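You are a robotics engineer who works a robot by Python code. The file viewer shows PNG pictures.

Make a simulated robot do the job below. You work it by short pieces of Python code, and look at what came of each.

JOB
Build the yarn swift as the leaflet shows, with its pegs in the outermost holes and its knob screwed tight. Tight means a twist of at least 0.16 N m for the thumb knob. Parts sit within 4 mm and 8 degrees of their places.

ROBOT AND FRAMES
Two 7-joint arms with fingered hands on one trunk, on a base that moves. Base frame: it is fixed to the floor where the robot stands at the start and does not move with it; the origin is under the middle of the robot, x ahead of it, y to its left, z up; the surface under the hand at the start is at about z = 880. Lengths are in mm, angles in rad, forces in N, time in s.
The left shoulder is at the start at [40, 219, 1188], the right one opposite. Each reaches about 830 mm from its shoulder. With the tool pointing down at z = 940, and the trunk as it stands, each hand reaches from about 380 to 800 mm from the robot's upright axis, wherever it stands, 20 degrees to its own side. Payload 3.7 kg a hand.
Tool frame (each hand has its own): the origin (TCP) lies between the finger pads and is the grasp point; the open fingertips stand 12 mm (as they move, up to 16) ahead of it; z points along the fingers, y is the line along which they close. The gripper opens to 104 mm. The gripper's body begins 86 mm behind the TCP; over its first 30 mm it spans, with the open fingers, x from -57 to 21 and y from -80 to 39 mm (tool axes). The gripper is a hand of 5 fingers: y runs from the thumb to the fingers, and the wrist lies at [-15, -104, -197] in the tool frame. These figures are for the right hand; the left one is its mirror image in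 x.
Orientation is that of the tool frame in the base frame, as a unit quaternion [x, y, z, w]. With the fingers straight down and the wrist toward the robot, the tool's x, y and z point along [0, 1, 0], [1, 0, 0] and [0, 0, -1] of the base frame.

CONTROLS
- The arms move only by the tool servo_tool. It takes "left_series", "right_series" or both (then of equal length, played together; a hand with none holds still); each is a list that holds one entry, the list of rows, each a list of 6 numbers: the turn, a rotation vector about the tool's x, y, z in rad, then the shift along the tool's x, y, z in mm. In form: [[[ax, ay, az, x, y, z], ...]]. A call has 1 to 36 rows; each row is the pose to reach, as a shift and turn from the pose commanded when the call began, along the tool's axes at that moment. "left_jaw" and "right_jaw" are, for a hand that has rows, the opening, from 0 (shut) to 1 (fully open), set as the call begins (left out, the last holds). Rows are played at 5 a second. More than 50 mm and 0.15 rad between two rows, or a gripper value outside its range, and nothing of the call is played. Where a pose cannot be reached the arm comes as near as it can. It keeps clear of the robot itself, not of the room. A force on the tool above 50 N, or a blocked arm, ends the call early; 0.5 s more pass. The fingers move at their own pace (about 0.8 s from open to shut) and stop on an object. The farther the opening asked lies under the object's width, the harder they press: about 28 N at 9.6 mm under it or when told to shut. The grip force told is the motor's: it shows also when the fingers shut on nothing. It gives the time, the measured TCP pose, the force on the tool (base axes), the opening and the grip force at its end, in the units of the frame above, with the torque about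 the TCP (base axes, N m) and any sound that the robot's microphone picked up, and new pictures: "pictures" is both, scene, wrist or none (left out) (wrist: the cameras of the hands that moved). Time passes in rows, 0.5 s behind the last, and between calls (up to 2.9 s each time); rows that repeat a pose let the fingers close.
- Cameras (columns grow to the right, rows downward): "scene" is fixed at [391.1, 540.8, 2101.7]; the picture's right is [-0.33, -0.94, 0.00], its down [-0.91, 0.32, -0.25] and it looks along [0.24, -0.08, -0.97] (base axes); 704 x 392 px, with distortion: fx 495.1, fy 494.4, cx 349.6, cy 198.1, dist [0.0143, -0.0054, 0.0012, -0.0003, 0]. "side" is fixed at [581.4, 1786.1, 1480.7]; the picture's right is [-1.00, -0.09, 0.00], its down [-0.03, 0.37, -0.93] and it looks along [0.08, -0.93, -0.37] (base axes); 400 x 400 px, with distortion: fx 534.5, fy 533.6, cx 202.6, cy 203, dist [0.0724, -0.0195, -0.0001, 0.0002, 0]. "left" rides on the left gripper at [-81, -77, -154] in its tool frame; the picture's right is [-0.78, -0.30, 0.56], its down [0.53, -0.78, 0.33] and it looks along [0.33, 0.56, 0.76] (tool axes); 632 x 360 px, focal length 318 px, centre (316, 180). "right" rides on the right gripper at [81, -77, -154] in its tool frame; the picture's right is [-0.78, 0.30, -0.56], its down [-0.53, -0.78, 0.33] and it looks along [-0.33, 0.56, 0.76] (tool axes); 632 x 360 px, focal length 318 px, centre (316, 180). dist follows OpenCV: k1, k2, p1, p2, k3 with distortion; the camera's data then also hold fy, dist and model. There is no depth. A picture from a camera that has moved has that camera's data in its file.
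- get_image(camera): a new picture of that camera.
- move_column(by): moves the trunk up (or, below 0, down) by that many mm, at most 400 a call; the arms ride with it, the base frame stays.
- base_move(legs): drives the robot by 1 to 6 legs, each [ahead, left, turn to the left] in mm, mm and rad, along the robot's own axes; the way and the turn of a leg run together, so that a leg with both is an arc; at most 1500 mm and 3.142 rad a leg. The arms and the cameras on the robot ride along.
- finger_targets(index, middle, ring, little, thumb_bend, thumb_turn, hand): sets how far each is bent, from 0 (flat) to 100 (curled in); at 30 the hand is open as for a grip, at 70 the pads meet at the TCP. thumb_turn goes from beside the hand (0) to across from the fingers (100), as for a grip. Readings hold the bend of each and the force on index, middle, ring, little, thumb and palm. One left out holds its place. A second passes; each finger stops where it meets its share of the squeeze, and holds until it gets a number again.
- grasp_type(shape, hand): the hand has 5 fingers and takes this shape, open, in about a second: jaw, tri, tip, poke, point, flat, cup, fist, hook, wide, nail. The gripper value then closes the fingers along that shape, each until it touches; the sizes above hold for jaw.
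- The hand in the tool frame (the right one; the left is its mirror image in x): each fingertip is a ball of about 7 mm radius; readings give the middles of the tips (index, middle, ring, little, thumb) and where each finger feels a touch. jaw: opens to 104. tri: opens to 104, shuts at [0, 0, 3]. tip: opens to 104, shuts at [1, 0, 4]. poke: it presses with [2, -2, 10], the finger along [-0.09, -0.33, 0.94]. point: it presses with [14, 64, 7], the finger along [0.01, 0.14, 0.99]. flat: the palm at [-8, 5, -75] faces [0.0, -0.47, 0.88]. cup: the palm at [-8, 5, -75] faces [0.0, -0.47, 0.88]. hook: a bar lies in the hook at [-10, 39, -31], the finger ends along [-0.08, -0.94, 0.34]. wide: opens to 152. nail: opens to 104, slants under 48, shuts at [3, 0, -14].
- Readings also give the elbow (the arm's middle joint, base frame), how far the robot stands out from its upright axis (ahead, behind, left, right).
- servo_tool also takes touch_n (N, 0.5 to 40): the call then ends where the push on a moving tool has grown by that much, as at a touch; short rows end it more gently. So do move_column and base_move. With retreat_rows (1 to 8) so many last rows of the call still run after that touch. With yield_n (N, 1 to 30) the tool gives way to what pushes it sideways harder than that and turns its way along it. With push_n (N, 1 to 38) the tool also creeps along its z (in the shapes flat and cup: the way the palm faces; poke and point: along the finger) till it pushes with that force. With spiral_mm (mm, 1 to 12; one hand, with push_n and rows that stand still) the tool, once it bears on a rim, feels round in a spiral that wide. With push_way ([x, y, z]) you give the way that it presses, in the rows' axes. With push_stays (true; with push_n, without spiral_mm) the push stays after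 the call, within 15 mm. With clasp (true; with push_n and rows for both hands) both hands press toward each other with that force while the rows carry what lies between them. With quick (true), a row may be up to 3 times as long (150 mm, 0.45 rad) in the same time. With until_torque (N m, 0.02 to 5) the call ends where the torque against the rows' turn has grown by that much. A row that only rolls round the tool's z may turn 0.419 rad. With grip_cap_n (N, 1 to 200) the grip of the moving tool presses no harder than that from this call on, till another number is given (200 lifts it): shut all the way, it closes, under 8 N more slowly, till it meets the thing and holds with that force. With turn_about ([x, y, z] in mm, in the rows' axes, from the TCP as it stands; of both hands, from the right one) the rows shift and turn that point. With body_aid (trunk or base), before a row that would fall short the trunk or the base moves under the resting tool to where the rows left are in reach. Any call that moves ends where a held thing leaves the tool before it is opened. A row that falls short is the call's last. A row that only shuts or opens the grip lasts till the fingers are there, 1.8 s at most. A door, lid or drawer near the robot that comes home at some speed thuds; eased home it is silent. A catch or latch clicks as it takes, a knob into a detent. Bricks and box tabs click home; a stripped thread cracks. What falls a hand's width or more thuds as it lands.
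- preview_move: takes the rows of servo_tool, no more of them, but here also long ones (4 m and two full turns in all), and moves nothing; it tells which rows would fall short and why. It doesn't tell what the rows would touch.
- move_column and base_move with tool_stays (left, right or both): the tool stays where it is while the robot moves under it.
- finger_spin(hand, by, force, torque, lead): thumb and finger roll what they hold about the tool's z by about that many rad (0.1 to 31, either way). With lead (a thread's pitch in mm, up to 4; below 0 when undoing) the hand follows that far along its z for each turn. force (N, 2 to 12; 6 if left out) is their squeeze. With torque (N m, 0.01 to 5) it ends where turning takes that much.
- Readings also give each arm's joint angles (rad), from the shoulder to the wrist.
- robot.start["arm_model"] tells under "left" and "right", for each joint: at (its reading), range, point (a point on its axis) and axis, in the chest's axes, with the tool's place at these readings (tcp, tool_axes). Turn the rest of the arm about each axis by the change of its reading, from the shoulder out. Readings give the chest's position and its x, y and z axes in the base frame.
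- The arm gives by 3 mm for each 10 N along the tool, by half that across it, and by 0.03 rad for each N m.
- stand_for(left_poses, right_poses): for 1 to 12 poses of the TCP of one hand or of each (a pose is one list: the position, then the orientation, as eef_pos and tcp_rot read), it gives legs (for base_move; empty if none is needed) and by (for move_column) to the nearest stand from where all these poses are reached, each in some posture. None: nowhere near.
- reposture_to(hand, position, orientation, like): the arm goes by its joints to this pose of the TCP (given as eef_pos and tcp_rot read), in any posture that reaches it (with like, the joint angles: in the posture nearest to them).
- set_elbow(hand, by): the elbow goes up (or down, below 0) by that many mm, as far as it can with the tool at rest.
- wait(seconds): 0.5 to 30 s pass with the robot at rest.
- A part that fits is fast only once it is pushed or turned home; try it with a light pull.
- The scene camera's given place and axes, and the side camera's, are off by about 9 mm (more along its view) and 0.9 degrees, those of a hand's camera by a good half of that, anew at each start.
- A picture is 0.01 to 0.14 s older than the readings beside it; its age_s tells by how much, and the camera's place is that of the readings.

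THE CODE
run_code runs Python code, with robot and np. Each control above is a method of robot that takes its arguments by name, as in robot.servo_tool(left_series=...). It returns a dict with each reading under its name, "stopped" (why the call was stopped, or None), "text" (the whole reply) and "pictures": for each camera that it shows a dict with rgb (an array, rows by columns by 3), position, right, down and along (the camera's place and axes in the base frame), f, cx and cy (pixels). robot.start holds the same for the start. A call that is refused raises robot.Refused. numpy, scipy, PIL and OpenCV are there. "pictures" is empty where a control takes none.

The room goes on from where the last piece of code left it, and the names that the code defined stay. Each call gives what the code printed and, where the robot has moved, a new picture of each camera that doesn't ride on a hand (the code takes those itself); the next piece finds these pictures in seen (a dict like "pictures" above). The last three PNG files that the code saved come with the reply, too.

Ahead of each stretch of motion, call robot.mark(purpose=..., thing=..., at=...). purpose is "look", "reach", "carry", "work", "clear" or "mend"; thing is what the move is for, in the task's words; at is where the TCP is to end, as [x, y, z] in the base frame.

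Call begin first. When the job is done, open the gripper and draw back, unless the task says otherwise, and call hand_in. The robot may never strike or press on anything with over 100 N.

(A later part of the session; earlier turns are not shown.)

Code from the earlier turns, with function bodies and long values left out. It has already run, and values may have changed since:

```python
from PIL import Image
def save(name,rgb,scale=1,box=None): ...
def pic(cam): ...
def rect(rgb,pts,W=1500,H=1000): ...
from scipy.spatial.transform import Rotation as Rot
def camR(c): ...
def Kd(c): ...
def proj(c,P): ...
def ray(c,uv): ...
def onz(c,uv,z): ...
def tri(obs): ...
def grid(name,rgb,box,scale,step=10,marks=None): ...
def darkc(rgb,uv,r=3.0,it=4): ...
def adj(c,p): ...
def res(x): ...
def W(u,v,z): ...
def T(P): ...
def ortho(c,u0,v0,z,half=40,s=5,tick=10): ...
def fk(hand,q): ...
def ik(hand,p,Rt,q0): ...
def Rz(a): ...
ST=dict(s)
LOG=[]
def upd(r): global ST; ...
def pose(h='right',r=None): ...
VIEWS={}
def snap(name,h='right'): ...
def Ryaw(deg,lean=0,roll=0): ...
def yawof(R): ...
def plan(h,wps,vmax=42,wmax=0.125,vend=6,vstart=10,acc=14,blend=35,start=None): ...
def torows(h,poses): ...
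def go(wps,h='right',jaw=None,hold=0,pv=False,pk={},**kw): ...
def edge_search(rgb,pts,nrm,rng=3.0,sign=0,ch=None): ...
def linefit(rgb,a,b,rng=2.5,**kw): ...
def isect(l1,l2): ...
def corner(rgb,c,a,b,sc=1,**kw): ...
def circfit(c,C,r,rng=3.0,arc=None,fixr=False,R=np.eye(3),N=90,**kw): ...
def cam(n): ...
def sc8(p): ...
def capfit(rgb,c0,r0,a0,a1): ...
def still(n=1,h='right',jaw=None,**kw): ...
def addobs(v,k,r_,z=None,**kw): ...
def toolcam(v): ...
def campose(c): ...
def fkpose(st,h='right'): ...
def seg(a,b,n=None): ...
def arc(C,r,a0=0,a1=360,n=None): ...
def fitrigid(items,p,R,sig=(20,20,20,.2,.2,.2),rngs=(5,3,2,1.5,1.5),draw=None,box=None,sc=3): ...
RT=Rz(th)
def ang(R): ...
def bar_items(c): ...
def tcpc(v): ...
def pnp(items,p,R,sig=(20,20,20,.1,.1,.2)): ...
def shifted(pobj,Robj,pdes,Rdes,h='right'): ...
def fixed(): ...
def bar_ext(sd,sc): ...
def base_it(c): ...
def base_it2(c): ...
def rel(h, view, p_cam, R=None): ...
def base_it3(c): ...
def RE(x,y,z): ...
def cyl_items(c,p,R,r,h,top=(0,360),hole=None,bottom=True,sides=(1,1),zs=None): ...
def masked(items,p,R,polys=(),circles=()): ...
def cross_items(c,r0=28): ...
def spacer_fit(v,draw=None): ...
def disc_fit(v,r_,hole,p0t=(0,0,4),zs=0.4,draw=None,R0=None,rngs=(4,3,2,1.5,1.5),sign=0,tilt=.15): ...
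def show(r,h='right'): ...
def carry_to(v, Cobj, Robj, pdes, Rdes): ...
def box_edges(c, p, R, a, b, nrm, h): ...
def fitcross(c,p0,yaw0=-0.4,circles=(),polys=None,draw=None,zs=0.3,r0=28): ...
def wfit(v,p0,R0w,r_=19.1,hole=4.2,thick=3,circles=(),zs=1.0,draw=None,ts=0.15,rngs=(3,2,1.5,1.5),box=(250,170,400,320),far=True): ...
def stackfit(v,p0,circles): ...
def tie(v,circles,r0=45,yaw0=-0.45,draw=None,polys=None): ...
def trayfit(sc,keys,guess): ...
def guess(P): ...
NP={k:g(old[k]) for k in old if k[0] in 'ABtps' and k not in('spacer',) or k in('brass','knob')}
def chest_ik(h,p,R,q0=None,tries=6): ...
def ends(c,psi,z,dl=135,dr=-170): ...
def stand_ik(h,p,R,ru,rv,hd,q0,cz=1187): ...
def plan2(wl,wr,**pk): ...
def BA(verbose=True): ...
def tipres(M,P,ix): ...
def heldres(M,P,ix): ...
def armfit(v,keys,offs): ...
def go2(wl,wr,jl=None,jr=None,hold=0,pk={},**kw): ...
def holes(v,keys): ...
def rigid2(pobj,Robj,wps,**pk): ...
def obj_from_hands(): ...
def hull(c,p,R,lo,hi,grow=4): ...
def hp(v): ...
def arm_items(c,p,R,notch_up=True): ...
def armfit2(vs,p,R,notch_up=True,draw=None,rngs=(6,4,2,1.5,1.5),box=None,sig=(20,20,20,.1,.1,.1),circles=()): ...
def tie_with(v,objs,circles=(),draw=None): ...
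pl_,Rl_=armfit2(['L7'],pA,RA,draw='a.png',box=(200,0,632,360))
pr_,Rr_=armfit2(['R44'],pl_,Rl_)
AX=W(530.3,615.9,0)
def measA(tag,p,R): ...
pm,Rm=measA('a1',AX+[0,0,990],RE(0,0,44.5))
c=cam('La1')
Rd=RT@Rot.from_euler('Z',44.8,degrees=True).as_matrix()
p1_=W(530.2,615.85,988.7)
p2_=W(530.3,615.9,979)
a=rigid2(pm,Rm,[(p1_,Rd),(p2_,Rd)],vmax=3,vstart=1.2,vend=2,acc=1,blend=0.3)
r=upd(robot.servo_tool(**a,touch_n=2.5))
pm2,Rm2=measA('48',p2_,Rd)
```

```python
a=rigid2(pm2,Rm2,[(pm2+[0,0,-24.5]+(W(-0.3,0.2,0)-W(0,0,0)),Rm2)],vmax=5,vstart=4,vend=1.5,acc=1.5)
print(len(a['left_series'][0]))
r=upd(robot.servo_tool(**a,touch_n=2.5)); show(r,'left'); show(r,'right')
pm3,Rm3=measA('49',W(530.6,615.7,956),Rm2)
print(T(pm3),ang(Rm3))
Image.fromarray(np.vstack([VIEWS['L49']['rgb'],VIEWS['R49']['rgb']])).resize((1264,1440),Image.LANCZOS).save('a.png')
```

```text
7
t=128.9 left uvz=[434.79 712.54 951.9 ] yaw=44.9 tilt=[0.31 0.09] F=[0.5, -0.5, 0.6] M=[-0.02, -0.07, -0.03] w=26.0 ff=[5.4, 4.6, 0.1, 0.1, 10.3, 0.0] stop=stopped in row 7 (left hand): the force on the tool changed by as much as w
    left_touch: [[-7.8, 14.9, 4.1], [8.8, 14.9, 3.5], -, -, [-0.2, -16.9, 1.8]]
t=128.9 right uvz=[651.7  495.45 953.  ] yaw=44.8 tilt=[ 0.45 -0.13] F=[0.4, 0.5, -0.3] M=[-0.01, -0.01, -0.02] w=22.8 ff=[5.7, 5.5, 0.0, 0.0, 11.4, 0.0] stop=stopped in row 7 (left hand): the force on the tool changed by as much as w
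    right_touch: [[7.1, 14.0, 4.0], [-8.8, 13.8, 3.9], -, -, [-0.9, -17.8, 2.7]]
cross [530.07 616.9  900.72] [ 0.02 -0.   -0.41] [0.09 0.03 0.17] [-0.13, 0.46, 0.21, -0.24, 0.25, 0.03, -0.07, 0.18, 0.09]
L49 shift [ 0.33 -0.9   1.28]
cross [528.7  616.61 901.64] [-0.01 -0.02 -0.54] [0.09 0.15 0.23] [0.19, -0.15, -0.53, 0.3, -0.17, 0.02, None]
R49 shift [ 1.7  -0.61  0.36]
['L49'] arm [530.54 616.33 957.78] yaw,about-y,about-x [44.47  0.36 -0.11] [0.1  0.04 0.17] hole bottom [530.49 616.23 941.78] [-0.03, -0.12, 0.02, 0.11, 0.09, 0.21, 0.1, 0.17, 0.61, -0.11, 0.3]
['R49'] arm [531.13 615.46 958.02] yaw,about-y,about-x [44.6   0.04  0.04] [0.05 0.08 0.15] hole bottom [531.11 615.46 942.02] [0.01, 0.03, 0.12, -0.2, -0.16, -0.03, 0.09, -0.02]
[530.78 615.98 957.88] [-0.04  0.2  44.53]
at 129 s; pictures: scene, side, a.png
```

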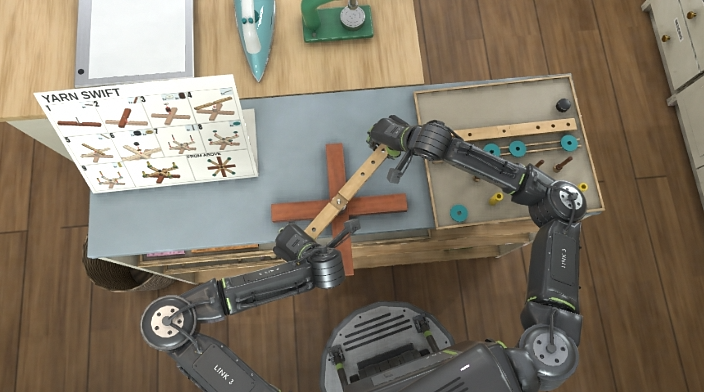

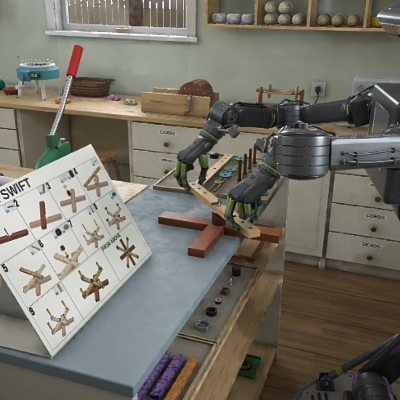

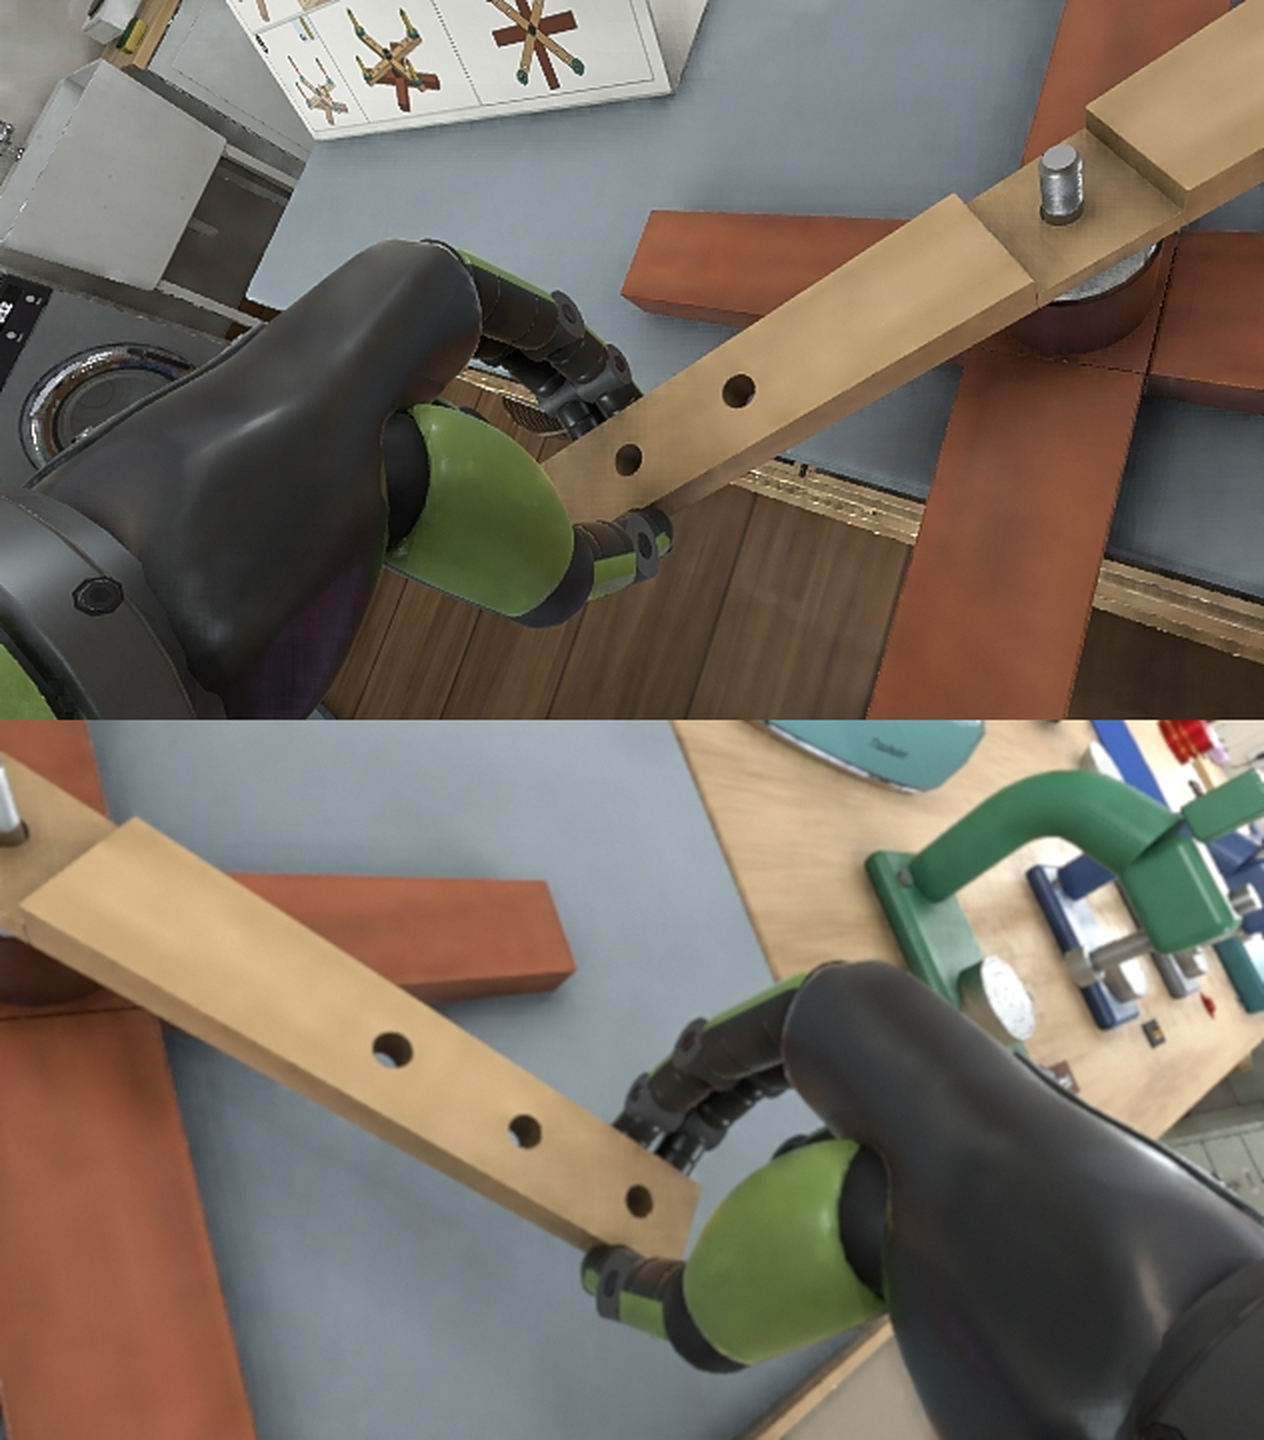

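```python
print(LOG[-1].keys())
for r in LOG[-26:]:
    try:
        pl,Rl=pose('left',r); pr,Rr=pose('right',r)
        print(r['clock'],'L',T(pl),round(yawof(Rl),1),r['left_width'],'R',T(pr),round(yawof(Rr),1),r['right_width'],r['right_contact_force'],[ (k,r[k]) for k in r if k.startswith('robot x') or k.startswith('trunk')])
    except Exception as e: print('err',e)
print(LOG[-1]['text'])
print(NP)
print(list(VIEWS.keys()))
```

```text
4  924.97 1136.4 ] 14.7 103.6 R [609.71 332.92 911.3 ] 92.1 48.4 [0.4, -0.4, 0.3] [('trunk travel left (down, up)', [-425.0, 46.0]), ('robot x, y, heading', [176.7, 455.3, 0.006])]
83.3 L [ 354.74  924.97 1136.4 ] 14.7 103.6 R [614.65 336.65 886.1 ] 92.1 43.9 [0.6, -0.2, 0.2] [('trunk travel left (down, up)', [-425.0, 46.0]), ('robot x, y, heading', [176.7, 455.3, 0.006])]
84.5 L [ 354.57  925.24 1136.2 ] 14.7 103.6 R [615.3  336.51 881.8 ] 92.0 45.0 [-0.9, -0.3, 3.7] [('trunk travel left (down, up)', [-425.0, 46.0]), ('robot x, y, heading', [176.7, 455.3, 0.006])]
86.0 L [ 354.71  925.07 1136.4 ] 14.7 103.6 R [614.82 336.38 882.  ] 92.0 32.7 [0.7, -0.7, 2.3] [('trunk travel left (down, up)', [-425.0, 46.0]), ('robot x, y, heading', [176.7, 455.3, 0.006])]
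87.2 L [ 354.71  925.07 1136.4 ] 14.7 103.6 R [615.16 334.61 905.1 ] 92.1 31.7 [-0.1, 0.2, -0.5] [('trunk travel left (down, up)', [-425.0, 46.0]), ('robot x, y, heading', [176.7, 455.3, 0.006])]
90.1 L [ 354.74  924.56 1135.6 ] 14.6 103.6 R [531.05 615.04 972.7 ] 80.0 31.7 [-0.7, 0.5, -0.2] [('trunk travel left (down, up)', [-425.0, 46.0]), ('robot x, y, heading', [176.7, 455.3, 0.006])]
91.1 L [ 354.69  924.76 1135.5 ] 14.6 103.6 R [533.36 614.49 963.9 ] 80.0 31.0 [-0.1, 0.9, 0.2] [('trunk travel left (down, up)', [-425.0, 46.0]), ('robot x, y, heading', [176.7, 455.3, 0.006])]
92.2 L [ 354.79  924.78 1135.5 ] 14.6 103.6 R [531.83 614.   960.8 ] 80.0 31.0 [0.1, 0.6, 0.4] [('trunk travel left (down, up)', [-425.0, 46.0]), ('robot x, y, heading', [176.7, 455.3, 0.006])]
94.2 L [ 354.79  924.78 1135.5 ] 14.6 103.6 R [533.94 614.64 935.8 ] 80.0 31.4 [0.2, -0.3, -0.5] [('trunk travel left (down, up)', [-425.0, 46.0]), ('robot x, y, heading', [176.7, 455.3, 0.006])]
95.3 L [ 354.79  924.78 1135.5 ] 14.6 103.6 R [533.57 614.85 931.6 ] 80.0 47.4 [0.6, -0.6, 0.2] [('trunk travel left (down, up)', [-425.0, 46.0]), ('robot x, y, heading', [176.7, 455.3, 0.006])]
96.9 L [ 354.67  924.85 1135.5 ] 14.7 103.6 R [ 538.1   564.52 1051.8 ] 61.8 47.4 [-0.6, -0.3, 0.0] [('trunk travel left (down, up)', [-425.0, 46.0]), ('robot x, y, heading', [176.7, 455.3, 0.006])]
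98.7 L [ 504.01  777.17 1136.8 ] -8.3 103.6 R [ 534.87  371.69 1051.8 ] 39.2 47.4 [0.1, 0.3, -0.4] [('trunk travel left (down, up)', [-425.0, 46.0]), ('robot x, y, heading', [174.8, 449.8, -0.394])]
103.0 L [541.13 292.18 991.7 ] 1.9 103.7 R [549.92 -10.57 990.7 ] 1.7 47.4 [-0.4, 0.4, -0.5] [('trunk travel left (down, up)', [-425.0, 46.0]), ('robot x, y, heading', [174.8, 449.8, -0.392])]
103.9 L [541.23 292.21 991.5 ] 1.9 103.7 R [550.09 -10.42 990.8 ] 1.7 96.8 [-0.2, 1.0, -0.2] [('trunk travel left (down, up)', [-425.0, 46.0]), ('robot x, y, heading', [174.8, 449.8, -0.392])]
105.1 L [541.13 292.18 991.6 ] 1.9 102.2 R [549.99 -10.44 990.8 ] 1.7 95.5 [0.2, -0.9, 0.3] [('trunk travel left (down, up)', [-425.0, 46.0]), ('robot x, y, heading', [174.8, 449.8, -0.392])]
112.4 L [544.66 295.35 924.3 ] 1.3 46.1 R [551.4  -10.29 923.1 ] 1.7 46.6 [1.5, 0.4, 0.8] [('trunk travel left (down, up)', [-425.0, 46.0]), ('robot x, y, heading', [174.8, 449.8, -0.392])]
114.0 L [543.28 295.1  898.6 ] 1.9 46.6 R [552.01 -12.3  901.1 ] 1.7 46.6 [0.8, -0.5, -0.4] [('trunk travel left (down, up)', [-425.0, 46.0]), ('robot x, y, heading', [174.8, 449.8, -0.392])]
116.1 L [543.28 295.1  898.8 ] 1.9 27.2 R [551.87 -12.14 901.1 ] 1.7 25.3 [0.6, -0.5, -0.6] [('trunk travel left (down, up)', [-425.0, 46.0]), ('robot x, y, heading', [174.8, 449.8, -0.392])]
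118.6 L [ 545.03  305.66 1007.5 ] 1.9 27.1 R [ 555.88   -1.11 1008.8 ] 1.9 25.1 [-0.4, 1.5, 0.4] [('trunk travel left (down, up)', [-425.0, 46.0]), ('robot x, y, heading', [174.8, 449.8, -0.392])]
120.3 L [ 574.5   502.06 1006.2 ] 24.4 26.8 R [ 701.65  223.17 1006.8 ] 24.3 25.0 [-0.7, 2.9, -0.4] [('trunk travel left (down, up)', [-424.0, 48.0]), ('robot x, y, heading', [175.4, 453.6, -0.0])]
123.7 L [435.43 716.11 997.8 ] 44.3 26.8 R [650.84 497.61 998.9 ] 44.2 25.0 [0.2, -0.2, 0.2] [('trunk travel left (down, up)', [-424.0, 48.0]), ('robot x, y, heading', [175.4, 453.5, -0.0])]
125.5 L [433.65 713.39 984.9 ] 44.8 26.8 R [649.27 495.66 986.2 ] 44.8 25.0 [-2.6, 1.4, -0.9] [('trunk travel left (down, up)', [-424.0, 48.0]), ('robot x, y, heading', [175.4, 453.5, -0.0])]
126.9 L [434.71 713.66 974.1 ] 44.8 26.8 R [651.89 495.5  973.9 ] 44.8 25.0 [-0.6, 0.7, -0.5] [('trunk travel left (down, up)', [-424.0, 48.0]), ('robot x, y, heading', [175.4, 453.5, -0.0])]
128.9 L [434.79 712.54 951.9 ] 44.9 26.0 R [651.7  495.45 953.  ] 44.8 22.8 [0.4, 0.5, -0.3] [('trunk travel left (down, up)', [-422.0, 49.0]), ('robot x, y, heading', [175.4, 453.5, -0.0])]
clock: 128.9
left_eef_pos: [596.8, 583.6, 951.9]
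left_tcp_rot: [0.495, 0.869, -0.002, -0.002]
left_contact_force: [0.5, -0.5, 0.6]
left_moment: [-0.02, -0.07, -0.03]
left_width: 26.0
left_finger_force: 12.1
left_shape: tri
left_bend: [61.0, 61.0, 100.0, 100.0, 60.0, 100.0]
left_finger forces: [5.4, 4.6, 0.1, 0.1, 10.3, 0.0]
left_fingertips: [[-8.1, 18.8, 3.0], [8.5, 19.2, 2.2], [25.9, -3.5, -65.4], [37.2, -5.1, -70.2], [-0.2, -19.3, 2.9]]
left_touch: [[-7.8, 14.9, 4.1], [8.8, 14.9, 3.5], -, -, [-0.2, -16.9, 1.8]]
left_joint angles: [1.674, 0.599, -1.808, 2.211, 0.995, -1.733, 2.15]
left_elbow: [488.7, 830.9, 1209.4]
right_eef_pos: [753.6, 319.8, 953.0]
right_tcp_rot: [0.496, 0.869, -0.004, -0.001]
right_contact_force: [0.4, 0.5, -0.3]
right_moment: [-0.01, -0.01, -0.02]
right_width: 22.8
right_finger_force: 12.2
right_shape: tri
right_bend: [62.0, 62.0, 100.0, 100.0, 59.0, 100.0]
right_finger forces: [5.7, 5.5, 0.0, 0.0, 11.4, 0.0]
right_fingertips: [[8.1, 16.4, 4.3], [-8.4, 17.4, 3.9], [-25.2, -4.5, -65.4], [-36.7, -6.0, -71.7], [-0.1, -20.5, 3.1]]
right_touch: [[7.1, 14.0, 4.0], [-8.8, 13.8, 3.9], -, -, [-0.9, -17.8, 2.7]]
right_joint angles: [1.234, 0.663, -1.178, 1.592, 1.096, -1.145, 0.346]
right_elbow: [462.6, 53.5, 1104.3]
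left joints allow a turn about the tool's z of: [4.712, -1.047]
right joints allow a turn about the tool's z of: [2.618, -1.571]
trunk travel left (down, up): [-422.0, 49.0]
robot x, y, heading: [175.4, 453.5, -0.0]
stands out: [635.0, 328.0, 449.0, 476.0]
chest position: [177.9, 450.1, 1185.1]
chest axes: [[1.0, -0.0007, -0.0025], [0.0007, 1.0, 0.0003], [0.0025, -0.0003, 1.0]]
stopped in row 7 (left hand): the force on the tool changed by as much as was asked; the commanded pose now lies on the row's line, as far along as the tool got
{'A0': array([605.78, 186.46, 904.46]), 'A1': array([597.17, 147.64, 904.42]), 'A2': array([588.21, 108.65, 904.44]), 'A3': array([548.6 , -66.78, 904.46]), 'A4': array([ 539.72, -105.72,  904.46]), 'A5': array([ 530.95, -144.82,  904.45]), 'Ac': array([568.46,  21.04, 895.89]), 'B0': array([750.49, 161.15, 904.49]), 'B1': array([741.55, 122.13, 904.46]), 'B2': array([732.65,  83.09, 904.46]), 'B3': array([692.8 , -92.1 , 904.47]), 'B4': array([ 683.92, -130.86,  904.44]), 'B5': array([ 674.97, -170.01,  904.45]), 'Bc': array([712.68,  -4.47, 904.49]), 'brass': array([691.93, 119.77, 898.4 ]), 'knob': array([ 734.79, -180.33,  904.46]), 'p1': array([623.1 , 108.61, 973.96]), 'p2': array([606.95,  40.06, 973.91]), 'p3': array([591.7 , -28.35, 973.91]), 'p4': array([576.8 , -96.08, 973.96]), 's1': array([550.69,  93.67, 943.89]), 's2': array([535.3 ,  25.68, 943.89]), 's3': array([519.81, -42.44, 943.89]), 's4': array([ 504.18, -110.65,  943.88]), 't1': array([672.91,  45.95, 900.16]), 't2': array([657.58, -20.61, 900.18]), 't3': array([ 627.7 , -152.55,  900.17]), 't4': array([551.61, 186.36, 892.69])}
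['R0', 'L0', 'R1', 'L1', 'R2', 'SC', 'SD', 'R3', 'R4', 'R5', 'R6', 'R7', 'R8', 'R9', 'R10', 'R11', 'R12', 'R13', 'R14', 'R15', 'R16', 'R17', 'R18', 'R19', 'R20', 'R21', 'R22', 'R23', 'R24', 'R25', 'R26', 'R25b', 'R25c', 'R25d', 'R27', 'R28', 'R29', 'R30', 'R31', 'R32', 'R33', 'R34', 'R35', 'R36', 'R37', 'R38', 'R39', 'L2', 'SC2', 'R40', 'L3', 'L4', 'R41', 'L5', 'R42', 'L6', 'R43', 'L7', 'R44', 'La1', 'Ra1', 'L48', 'R48', 'L49', 'R49']
at 129 s; pictures: none, as the robot has not moved
```

```python
print({k:T(v).round(1) for k,v in NP.items()})
print(robot.start['arm_model']['right'])
```

```text
{'A0': array([541.2, 329.8, 904.5]), 'A1': array([542.5, 290.1, 904.4]), 'A2': array([543.4, 250.1, 904.4]), 'A3': array([548.2,  70.3, 904.5]), 'A4': array([549.1,  30.4, 904.5]), 'A5': array([550.3,  -9.7, 904.4]), 'Ac': array([545.8, 160.3, 895.9]), 'B0': array([687.7, 340.9, 904.5]), 'B1': array([688.7, 300.9, 904.5]), 'B2': array([689.7, 260.9, 904.5]), 'B3': array([694.2,  81.3, 904.5]), 'B4': array([695.1,  41.5, 904.4]), 'B5': array([696. ,   1.4, 904.4]), 'Bc': array([691.9, 171.1, 904.5]), 'brass': array([641.2, 286.4, 898.4]), 'knob': array([756.6,   6.1, 904.5]), 'p1': array([577.2, 258.6, 974. ]), 'p2': array([578.4, 188.2, 973.9]), 'p3': array([580.5, 118.2, 973.9]), 'p4': array([582.7,  48.9, 974. ]), 's1': array([510.7, 226.3, 943.9]), 's2': array([512.5, 156.7, 943.9]), 's3': array([514.3,  86.8, 943.9]), 's4': array([515.9,  16.9, 943.9]), 't1': array([640.9, 210.2, 900.2]), 't2': array([642.4, 141.9, 900.2]), 't3': array([645.9,   6.6, 900.2]), 't4': array([488.8, 316.4, 892.7])}
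{'at': [1.63101, 0.54018, -1.15035, 1.81636, 1.10479, -1.76523, 1.12329], 'range': [[-1.15192, 2.96706], [-0.40143, 2.56563], [-2.56563, 2.56563], [0.03491, 2.51327], [-2.86234, 2.86234], [-2.00713, 2.00713], [-3.00197, 3.00197]], 'point': [[37.7, -152.0, 0.5], [37.7, -220.6, 0.4], [119.1, -269.5, 5.4], [318.1, -368.0, 25.9], [357.6, -291.4, 67.6], [401.8, -115.4, 149.5], [435.0, -115.3, 105.7]], 'axis': [[0.0, -1.0, -0.0012], [0.0621, 0.0012, -0.9981], [0.856, -0.5143, 0.0527], [-0.2662, -0.3511, 0.8977], [0.2219, 0.884, 0.4115], [0.7184, -0.4336, 0.544], [0.604, 0.0009, -0.797]], 'slides': [False, False, False, False, False, False, False], 'tcp': [506.8, -100.1, -47.4], 'tool_axes': [[0.0002, 1.0, 0.0014], [1.0, -0.0002, 0.0027], [0.0027, 0.0014, -1.0]]}
at 129 s; pictures: none, as the robot has not moved
```

```python
qL=ST['left_joint angles']; qR=ST['right_joint angles']
def best_ik(h,p,R,ru,rv,hd,cz=1187,tries=3):
    q0=np.array(qL if h=='left' else qR); rng=np.random.default_rng(1); best=None
    for i in range(tries):
        q,e,ea,pts=stand_ik(h,p,R,ru,rv,hd,q0+(rng.normal(size=7)*0.4 if i else 0),cz)
        if best is None or e+300*ea<best[1]+300*best[2]-0.5: best=(q,e,ea,pts[3])
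        if best[1]+300*best[2]<1: break
    return best
def Bpt(r,z): return W(692.2-r*np.sin(np.radians(1.5)),171.2+r,z)
def Ppt(r,z): return W(530.4+r*0.7071,616+r*0.7071,z)
for ru,rv,hd in [(59,485,14.3),(59,485,-8.3),(59,485,-15),(59,485,-25),(59,560,-15),(59,620,-20),(59,700,-20),(100,600,-20)]:
    print(ru,rv,hd)
    for nm,h,p,R in [('pickL','left',Bpt(130,900),Ryaw(1.5)),('pickR','right',Bpt(-110,900),Ryaw(1.5)),('plL','left',Ppt(130,952),Ryaw(-45)),('plR','right',Ppt(-110,952),Ryaw(-45)),('plR+','right',Ppt(-110,1010),Ryaw(-45))]:
        q,e,ea,el=best_ik(h,p,R,ru,rv,hd); print('   ',nm,q.round(2),round(e,1),round(ea,3),el.round(0))
```

```text
59 485 14.3
    pickL [ 1.51 -0.35 -1.94  0.55  1.23 -1.08  1.45] 221.0 0.545 [328.  91. -25.]
    pickR [ 0.96  1.33 -1.09  1.31  1.32 -0.79  0.24] 0.1 0.0 [ 119. -525.  -45.]
    plL [ 1.68  0.46 -1.92  1.2   2.08 -0.74 -0.5 ] 0.1 0.0 [329. 342.  28.]
    plR [ 1.67  0.15 -1.8   1.89  1.36 -1.94  2.74] 0.0 0.0 [ 353. -248.   29.]
    plR+ [ 1.84  0.15 -1.77  1.9   1.52 -1.94  2.71] 0.0 0.0 [ 344. -250.   82.]
59 485 -8.3
    pickL [ 1.44 -0.32 -1.76  0.49  1.05 -1.08  1.18] 0.0 0.0 [330. 101. -40.]
    pickR [ 1.24  0.6  -1.12  0.81  1.21 -0.92 -0.03] 0.0 0.0 [ 298. -384.  -80.]
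    plL [ 1.88  1.1  -2.12  1.65  1.84 -0.66 -0.23] 0.0 0.0 [192. 493.  40.]
    plR [ 1.61 -0.24 -1.73  1.58  1.19 -1.91  2.42] 0.0 0.0 [ 341. -125.    9.]
    plR+ [ 1.74 -0.23 -1.65  1.59  1.31 -1.95  2.39] 0.3 0.0 [ 338. -128.   51.]
59 485 -15
    pickL [ 1.48 -0.07 -1.79  0.8   1.01 -1.16  1.37] 0.3 0.0 [351. 177. -30.]
    pickR [ 1.31  0.33 -1.12  0.5   1.26 -0.89 -0.22] 0.1 0.0 [ 336. -306.  -69.]
    plL [ 1.88  1.32 -2.07  1.75  1.72 -0.73 -0.18] 0.0 0.0 [132. 521.  21.]
    plR [ 1.57 -0.35 -1.69  1.5   1.12 -1.91  2.32] 0.1 0.0 [329. -93.  -3.]
    plR+ [ 1.71 -0.34 -1.61  1.5   1.24 -1.94  2.29] 0.2 0.0 [327. -95.  40.]
59 485 -25
    pickL [ 1.52  0.23 -1.82  1.11  0.98 -1.23  1.54] 0.2 0.001 [350. 271. -19.]
    pickR [ 1.31 -0.13  0.46  0.37 -0.13 -0.97 -0.57] 48.0 0.121 [ 348. -190.  -63.]
    plL [ 1.8   1.64 -1.91  1.86  1.62 -0.83 -0.17] 0.0 0.0 [ 35. 535.  -6.]
    plR [ 1.37 -0.35 -1.56  1.57  0.84 -1.96  2.12] 31.8 0.076 [323. -92. -56.]
    plR+ [ 1.58 -0.35 -1.51  1.59  1.04 -1.96  2.15] 33.7 0.075 [329. -93.   4.]
59 560 -15
    pickL [ 1.4  -0.35 -1.57  0.37  0.85 -1.11  1.2 ] 15.2 0.033 [324.  90. -49.]
    pickR [ 1.41  0.25 -1.26  0.17  1.68 -0.86 -0.66] 52.9 0.127 [ 347. -280.  -44.]
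    plL [ 1.85  1.16 -2.06  1.8   1.55 -0.68  0.14] 0.1 0.0 [179. 501.  33.]
    plR [ 1.62 -0.12 -1.74  1.74  1.15 -1.86  2.35] 0.0 0.0 [ 350. -162.   14.]
    plR+ [ 1.72 -0.11 -1.63  1.75  1.24 -1.93  2.31] 0.1 0.0 [ 347. -166.   47.]
59 620 -20
    pickL [ 1.4  -0.35 -1.57  0.33  0.84 -1.09  1.25] 33.0 0.071 [324.  90. -49.]
    pickR [ 1.39  0.2   0.58  0.1  -0.07 -0.94 -0.78] 61.8 0.047 [ 344. -294.  -39.]
    plL [ 1.83  1.15 -2.03  1.88  1.37 -0.72  0.39] 0.0 0.0 [180. 500.  31.]
    plR [ 1.6  -0.01 -1.72  1.83  1.06 -1.84  2.24] 0.1 0.0 [ 355. -196.    6.]
    plR+ [ 1.69 -0.   -1.61  1.83  1.17 -1.91  2.19] 0.0 0.0 [ 353. -199.   38.]
59 700 -20
    pickL [ 1.4   0.08 -1.64  1.19  0.72 -1.45  1.8 ] 198.4 0.205 [351. 224. -54.]
    pickR [ 1.43  0.32  0.3   0.47  0.2  -0.94 -0.83] 211.9 0.498 [ 337. -325.  -22.]
    plL [ 1.78  0.93 -1.97  1.83  1.26 -0.75  0.63] 0.0 0.0 [239. 461.  36.]
    plR [ 1.45  0.25 -1.59  1.97  0.89 -1.91  2.05] 0.0 0.0 [ 348. -279.  -37.]
    plR+ [ 1.61  0.25 -1.54  1.97  1.06 -1.93  2.05] 0.0 0.0 [ 350. -279.   12.]
100 600 -20
    pickL [ 1.39 -0.35 -1.57  0.41  0.82 -1.2   1.3 ] 6.0 0.014 [324.  90. -50.]
    pickR [ 1.38  0.29 -1.18  0.27  1.59 -0.89 -0.66] 43.5 0.101 [ 343. -294.  -51.]
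    plL [ 1.85  1.29 -2.03  2.05  1.29 -0.76  0.45] 0.0 0.0 [141. 517.  22.]
    plR [ 1.64 -0.08 -1.75  1.93  1.15 -1.87  2.41] 0.0 0.0 [ 352. -177.   19.]
    plR+ [ 1.72 -0.06 -1.62  1.93  1.25 -1.95  2.35] 0.1 0.0 [ 350. -182.   48.]
at 129 s; pictures: none, as the robot has not moved
```

```python
def pv2(wl,wr):
    a={}
    for h,w in (('left',wl),('right',wr)):
        if w: a[h+'_series']=[torows(h,w)]
    r=robot.preview_move(**a); print(r['text']); return r
pl,Rl=pose('left'); pr,Rr=pose('right')
def pair(yaw,z,rl=170,rr=-125):
    d=np.array([-np.sin(np.radians(yaw)),np.cos(np.radians(yaw))])
    return (W(530.4+d[0]*rl,616+d[1]*rl,z),Ryaw(yaw)),(W(530.4+d[0]*rr,616+d[1]*rr,z),Ryaw(yaw))
ws=[pair(y,z) for y,z in ((45,1010),(20,1010),(0,1010),(-20,1010),(-45,1010),(-45,952))]
r=pv2([w[0] for w in ws],[w[1] for w in ws])
for hd in (14.3,3,-8.3):
    print(hd)
    for nm,h,p,R in [('pickL','left',Bpt(170,901),Ryaw(1.5)),('pickR','right',Bpt(-125,901),Ryaw(1.5)),('pickR+','right',Bpt(-125,1000),Ryaw(1.5)),('plL','left',Ppt(170,952),Ryaw(-45)),('plR','right',Ppt(-125,952),Ryaw(-45)),('plR+','right',Ppt(-125,1010),Ryaw(-45))]:
        q,e,ea,el=best_ik(h,p,R,59,485,hd); print('   ',nm,q.round(2),round(e,1),round(ea,3),el.round(0))
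```

```text
every row is in reach
left fingertips at the last pose, as now bent (base frame): [[814.0, 534.0, 949.0], [828.0, 542.0, 950.0], [830.0, 571.0, 1018.0], [840.0, 578.0, 1023.0], [801.0, 572.0, 950.0]]
right fingertips at the last pose, as now bent (base frame): [[573.0, 392.0, 949.0], [558.0, 383.0, 949.0], [534.0, 393.0, 1018.0], [523.0, 389.0, 1024.0], [547.0, 420.0, 950.0]]
14.3
    pickL [ 1.46 -0.35 -1.88  0.67  1.1  -1.13  1.33] 155.0 0.328 [327.  91. -36.]
    pickR [ 0.96  1.34 -1.09  1.26  1.37 -0.78  0.17] 0.1 0.0 [ 117. -525.  -44.]
    pickR+ [ 1.15  1.37 -1.01  1.31  1.36 -1.05  0.15] 0.1 0.0 [ 115. -528.  -23.]
    plL [ 1.61  0.41 -1.83  0.97  2.14 -0.85 -0.68] 0.0 0.0 [336. 326.  10.]
    plR [ 1.68  0.17 -1.81  1.95  1.38 -1.94  2.79] 0.0 0.0 [ 352. -254.   32.]
    plR+ [ 1.85  0.17 -1.77  1.96  1.54 -1.94  2.75] 0.0 0.0 [ 342. -256.   85.]
3
    pickL [ 1.29 -0.35 -1.23  0.53  0.51 -1.18  1.06] 56.4 0.119 [320.  91. -73.]
    pickR [ 1.12  0.98 -1.08  1.06  1.26 -0.9   0.07] 0.0 0.0 [ 215. -473.  -75.]
    pickR+ [ 1.29  1.   -1.05  1.12  1.26 -1.12  0.08] 0.0 0.0 [ 219. -478.  -41.]
    plL [ 1.72  0.74 -1.97  1.26  2.1  -0.74 -0.55] 0.0 0.0 [282. 419.  30.]
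    plR [ 1.65 -0.02 -1.76  1.8   1.3  -1.94  2.63] 0.0 0.0 [ 354. -193.   21.]
    plR+ [ 1.8  -0.02 -1.71  1.81  1.44 -1.95  2.59] 0.0 0.0 [ 347. -196.   71.]
-8.3
    pickL [ 1.48 -0.11 -1.78  0.81  1.01 -1.12  1.31] 0.0 0.0 [349. 163. -30.]
    pickR [ 1.25  0.59 -1.11  0.74  1.25 -0.91 -0.1 ] 0.0 0.0 [ 300. -383.  -78.]
    pickR+ [ 1.4   0.63 -1.09  0.81  1.24 -1.1  -0.05] 0.0 0.0 [ 303. -392.  -35.]
    plL [ 1.85  1.07 -2.1   1.48  2.01 -0.69 -0.44] 0.0 0.0 [202. 487.  37.]
    plR [ 1.62 -0.21 -1.73  1.65  1.22 -1.91  2.47] 0.0 0.0 [ 343. -134.   13.]
    plR+ [ 1.75 -0.2  -1.65  1.66  1.34 -1.95  2.43] 0.0 0.0 [ 339. -137.   55.]
at 129 s; pictures: scene, side
```

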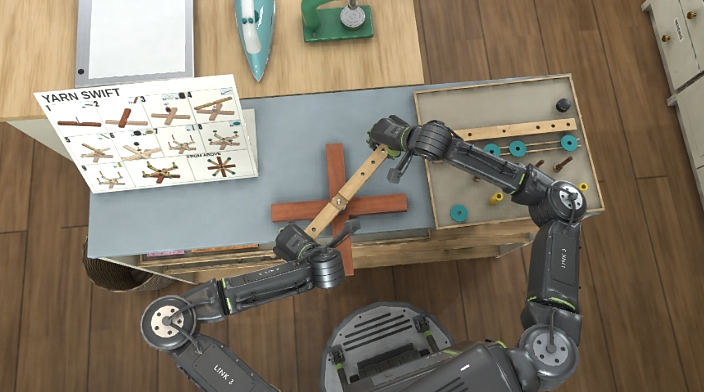

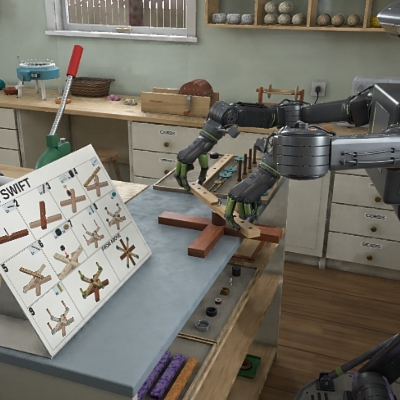

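```python
def prerot(p,R,dh):
    # pose that becomes (p,R) after the base turns by dh
    c=np.r_[ST['robot x, y, heading'][:2],0]; A=Rz(-dh); return c+A@(p-c),A@R
pl,Rl=pose('left'); pr,Rr=pose('right')
gl=prerot(Bpt(170,1015)+W(-25,0,0),Ryaw(1.5),-0.4); gr=prerot(Bpt(-125,1015)+W(-35,0,0),Ryaw(1.5),-0.4)
print(T(gl[0]),T(gr[0]))
robot.mark(purpose="clear",thing="arm A",at=[float(x) for x in pr+[0,0,50]])
z6=[0.]*6
r=upd(robot.servo_tool(left_series=[[z6,z6]+[[0,0,0,0,0,-d] for d in (8,24,45)]],right_series=[[z6,z6]+[[0,0,0,0,0,-d] for d in (8,24,45)]],left_jaw=0.42,right_jaw=0.42))
show(r,'left'); show(r,'right')
pA,RA=measA('50',W(530.6,615.7,957),Rm3)
print(T(pA),ang(RA))
Image.fromarray(np.vstack([VIEWS['L50']['rgb'],VIEWS['R50']['rgb']])).resize((1264,1440),Image.LANCZOS).save('a.png')
```

```text
[ 670.15  587.73 1015.  ] [ 782.93  315.13 1015.  ]
t=131.2 left uvz=[433.74 713.41 998.4 ] yaw=44.8 tilt=[0.41 0.03] F=[0.0, 0.4, 1.0] M=[0.0, -0.01, 0.01] w=43.4 ff=[0.0, 0.1, 0.1, 0.0, 0.0, 0.1] stop=
t=131.2 right uvz=[652.59 497.23 999.5 ] yaw=44.8 tilt=[ 0.45 -0.13] F=[-0.3, -0.9, -0.6] M=[-0.02, -0.04, 0.01] w=43.2 ff=[0.1, 0.0, 0.0, 0.0, 0.1, 0.0] stop=
cross [531.22 617.01 899.49] [ 0.03 -0.01 -0.38] [0.09 0.03 0.21] [-0.0, -0.04, 0.28, -0.04, 0.24, 0.06, -0.25, 0.4, 0.02, -0.01]
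L50 shift [-0.82 -1.01  2.51]
cross [528.81 616.78 901.1 ] [ 0.   -0.02 -0.43] [0.05 0.11 0.21] [0.12, -0.07, -0.32, 0.26, -0.02, 0.08, -0.09]
R50 shift [ 1.59 -0.78  0.9 ]
['L50'] arm [530.58 615.46 958.14] yaw,about-y,about-x [44.62 -0.12  0.04] [0.1  0.05 0.23] hole bottom [530.59 615.49 942.14] [-0.06, -0.05, 0.01, 0.09, 0.09, 0.15, 0.06, 0.0, -0.05, 0.34, -0.18, 0.37]
['R50'] arm [531.15 614.68 958.12] yaw,about-y,about-x [44.76 -0.71  0.07] [0.05 0.09 0.21] hole bottom [531.28 614.83 942.12] [0.05, 0.04, 0.06, -0.29, -0.13, -0.02, 0.16, -0.07]
[530.81 615.15 958.13] [ 0.05 -0.42 44.69]
at 131 s; pictures: scene, side, a.png
```

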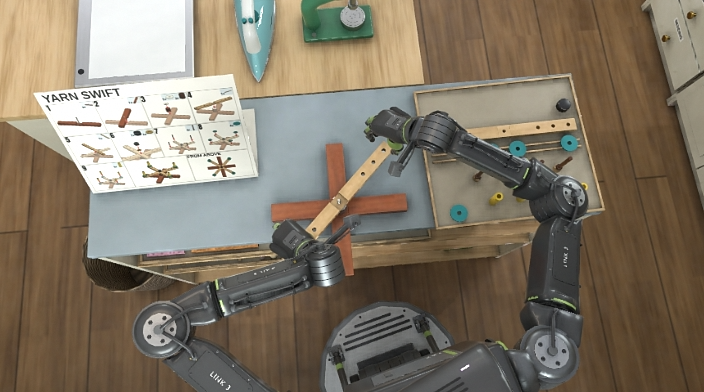

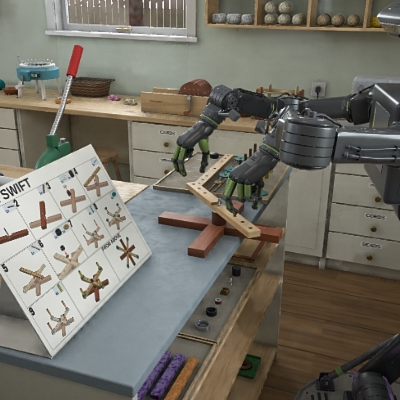

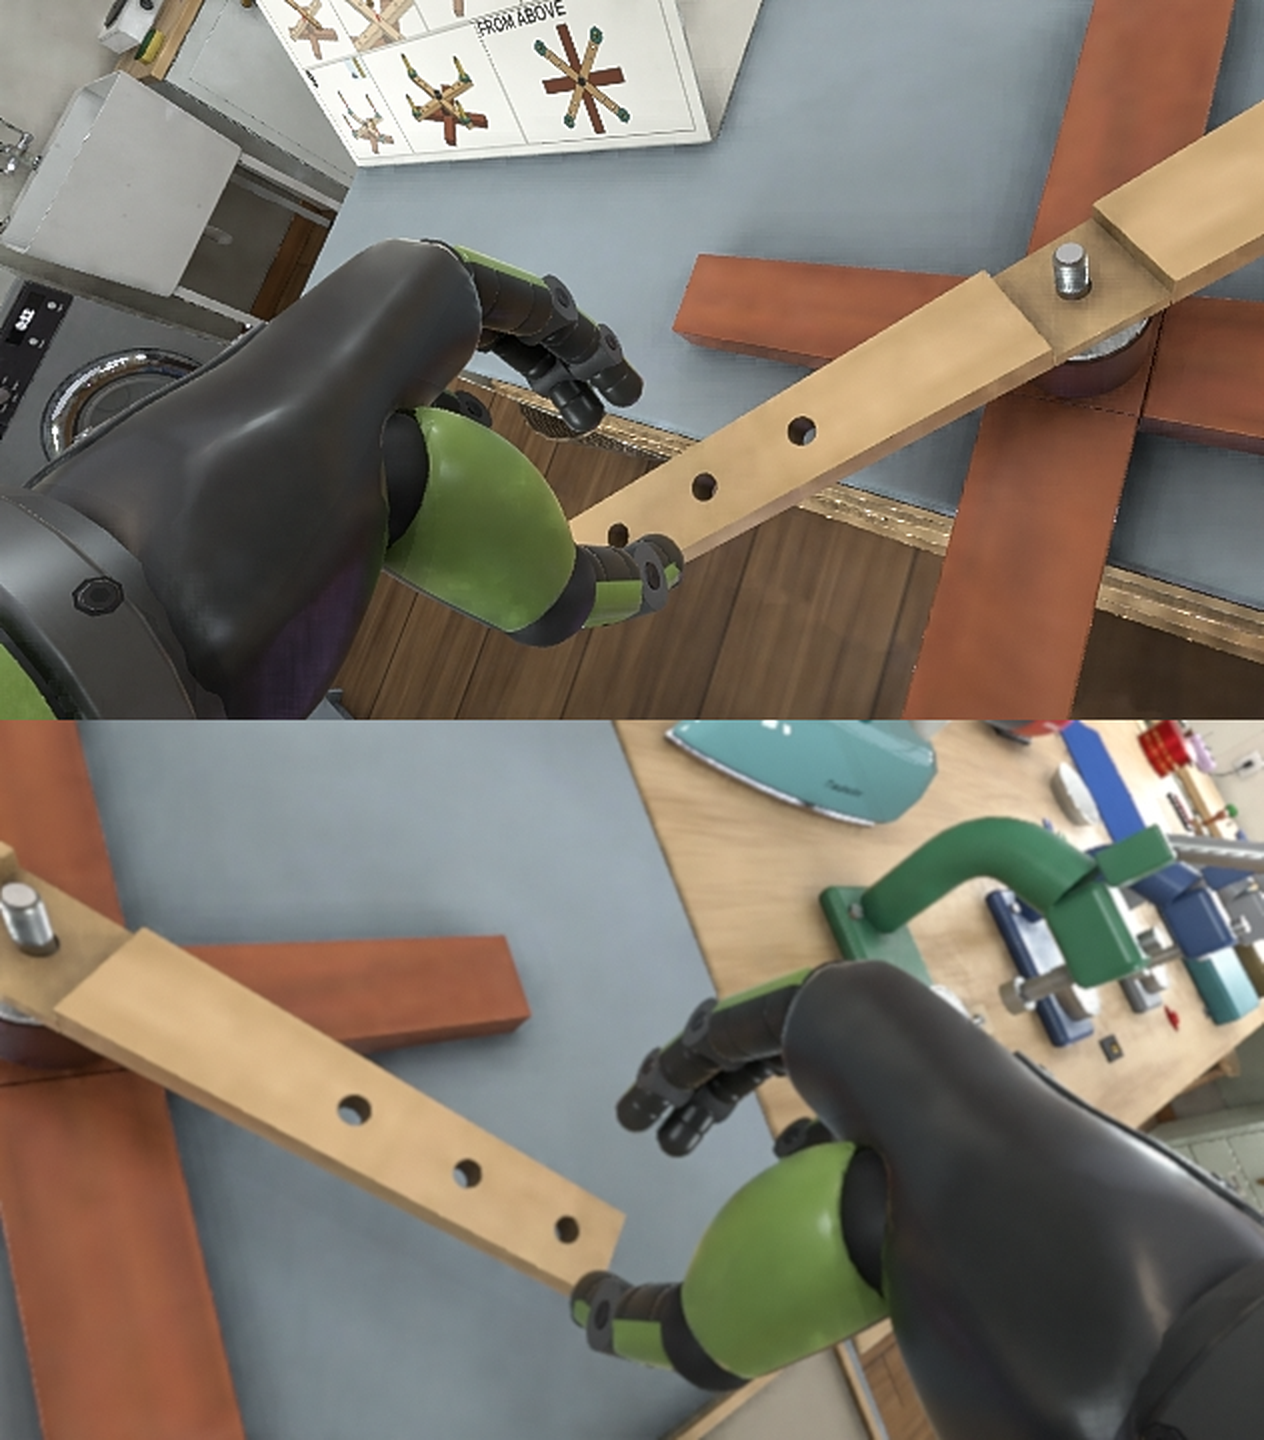

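```python
c=cam('L50')
C0=W(530.4,615.8,0)
mk=np.vstack([proj(c,C0+[0,0,z]+arc((0,0,0),r_,0,360,n=36)[0]) for z,r_ in ((942,19.1),(938.8,20))])
grid('a.png',c['rgb'],(480,100,610,210),9,10,marks=mk)
grid('b.png',c['rgb'],(480,100,610,210),9,10)
```

```text
at 131 s; pictures: a.png, b.png
```

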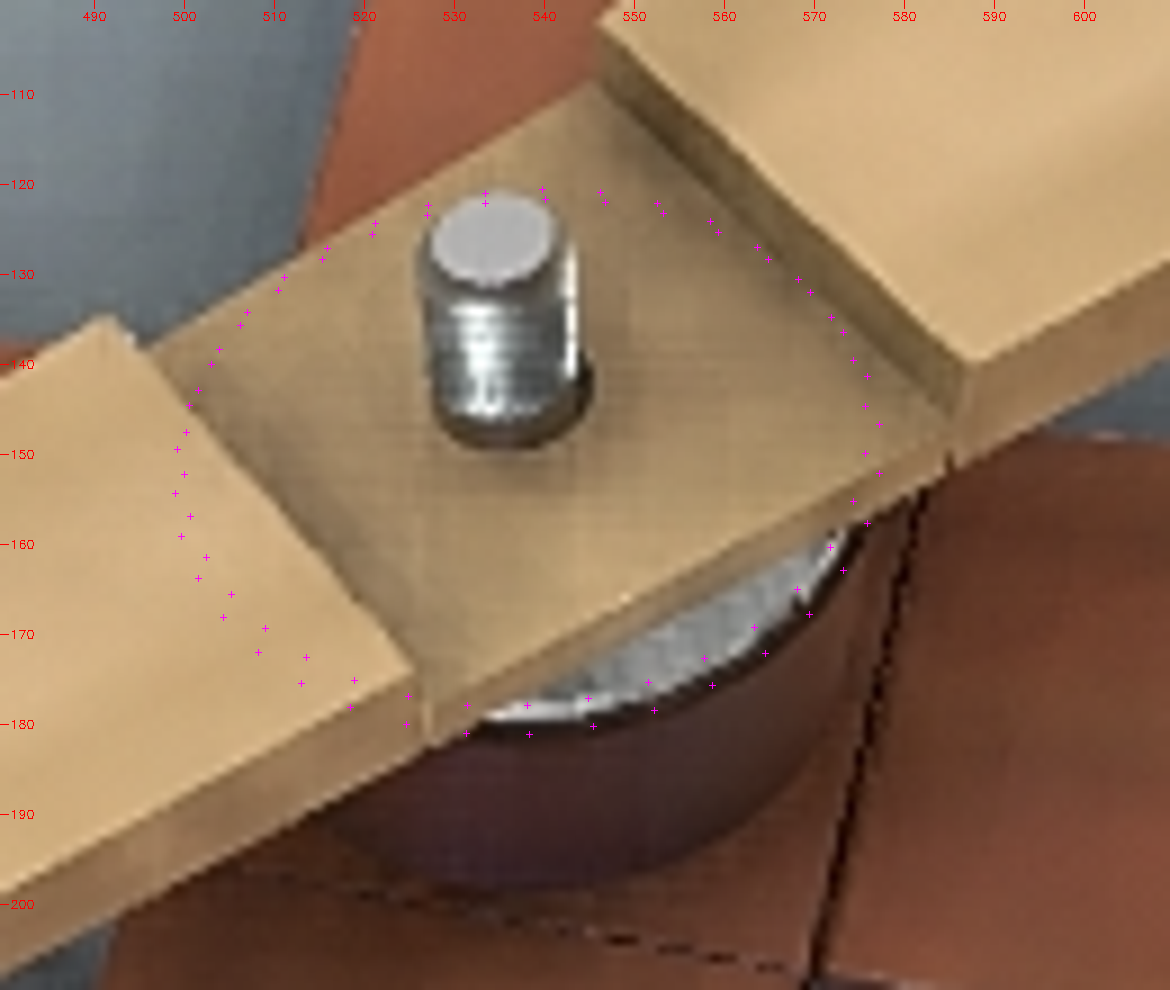

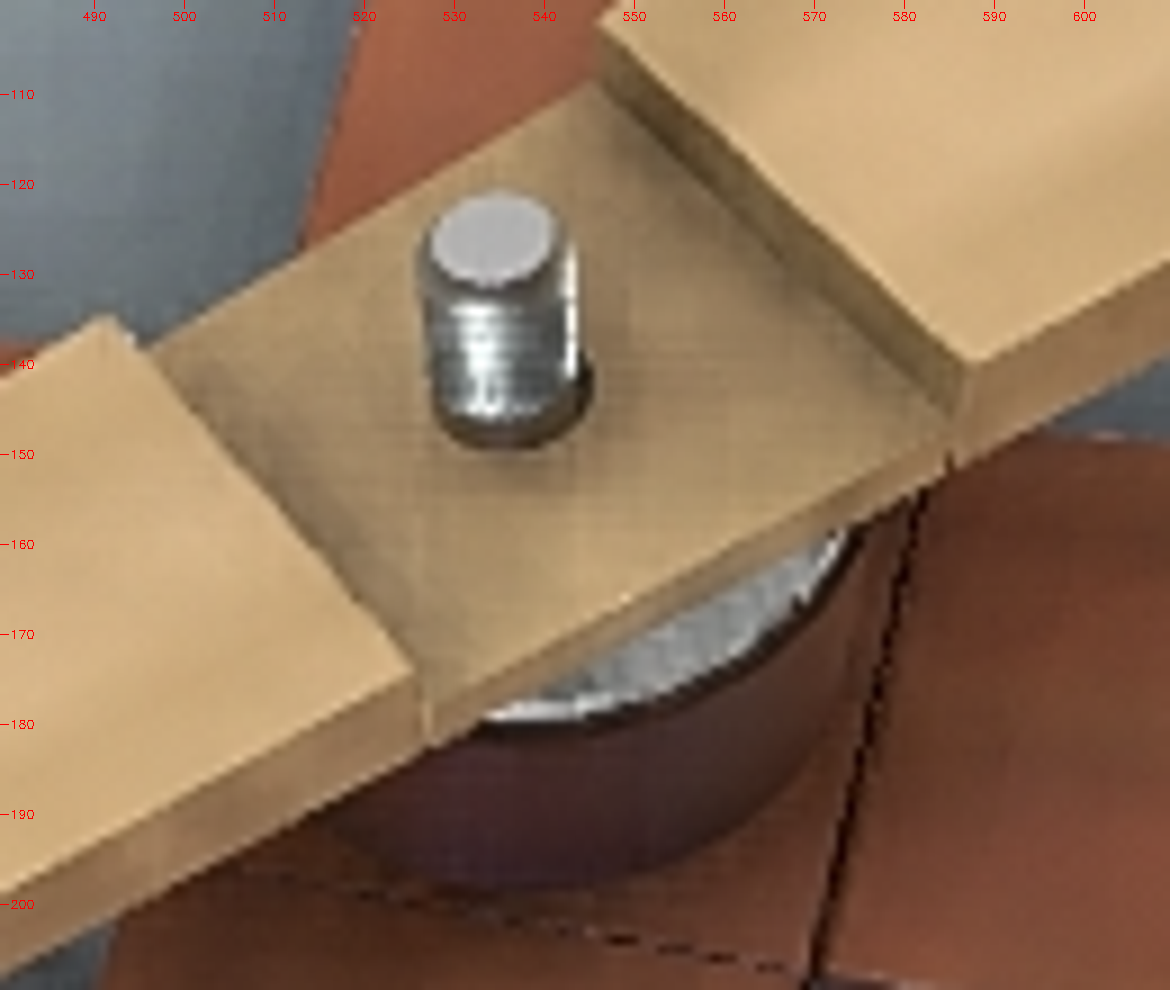

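```python
robot.mark(purpose="reach",thing="arm B (notch down)",at=[float(x) for x in Bpt(-125,901)])
pl,Rl=pose('left'); pr,Rr=pose('right')
wl=[(pl+(gl[0]-pl)*0.3+[0,0,16],None),gl]; wr=[(pr+(gr[0]-pr)*0.3+[0,0,16],None),gr]
wl=[(wl[0][0],Ryaw(39)),gl]; wr=[(wr[0][0],Ryaw(39)),gr]
rl,rr=plan2(wl,wr,vend=14,vstart=16); t=robot.preview_move(left_series=[rl],right_series=[rr])['text']; print(t[:200])
assert t.startswith('every row')
r=go2(wl,wr,pk=dict(vend=14,vstart=16))
r=upd(robot.base_move(legs=[[0,0,-0.4]])); show(r,'left'); show(r,'right'); print(ST['robot x, y, heading'])
snap('L51','left'); snap('R51')
Image.fromarray(np.vstack([VIEWS['L51']['rgb'],VIEWS['R51']['rgb']])).resize((1264,1440),Image.LANCZOS).save('a.png')
```

```text
every row is in reach
left fingertips at the last pose, as now bent (base frame): [[824.0, 403.0, 1011.0], [821.0, 420.0, 1011.0], [784.0, 429.0, 1071.0], [781.0, 440.0, 1077.0], [766.0, 400.0, 1012.0
t=134.2 left uvz=[ 670.81  587.59 1014.8 ] yaw=24.8 tilt=[ 0.19 -0.31] F=[-0.7, -0.3, 0.1] M=[0.0, 0.02, -0.02] w=43.4 ff=[0.0, 0.0, 0.0, 0.0, 0.0, 0.1] stop=
t=134.2 right uvz=[ 779.9   314.44 1014.5 ] yaw=24.6 tilt=[ 0.43 -0.21] F=[-0.3, 0.6, -0.6] M=[-0.01, -0.01, 0.0] w=43.2 ff=[0.0, 0.1, 0.0, 0.1, 0.0, 0.0] stop=
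t=136.0 left uvz=[ 664.43  340.11 1014.7 ] yaw=1.7 tilt=[ 0.38 -0.29] F=[-0.2, 0.4, -0.6] M=[-0.02, -0.03, 0.02] w=43.4 ff=[0.0, 0.1, 0.0, 0.0, 0.0, 0.1] stop=
t=136.0 right uvz=[ 658.85   45.99 1013.7 ] yaw=1.5 tilt=[ 0.47 -0.22] F=[-0.4, -0.4, -1.2] M=[-0.01, 0.02, 0.04] w=43.2 ff=[0.0, 0.0, 0.0, 0.0, 0.0, 0.1] stop=
[176.9, 453.2, -0.4]
at 136 s; pictures: scene, side, a.png
```

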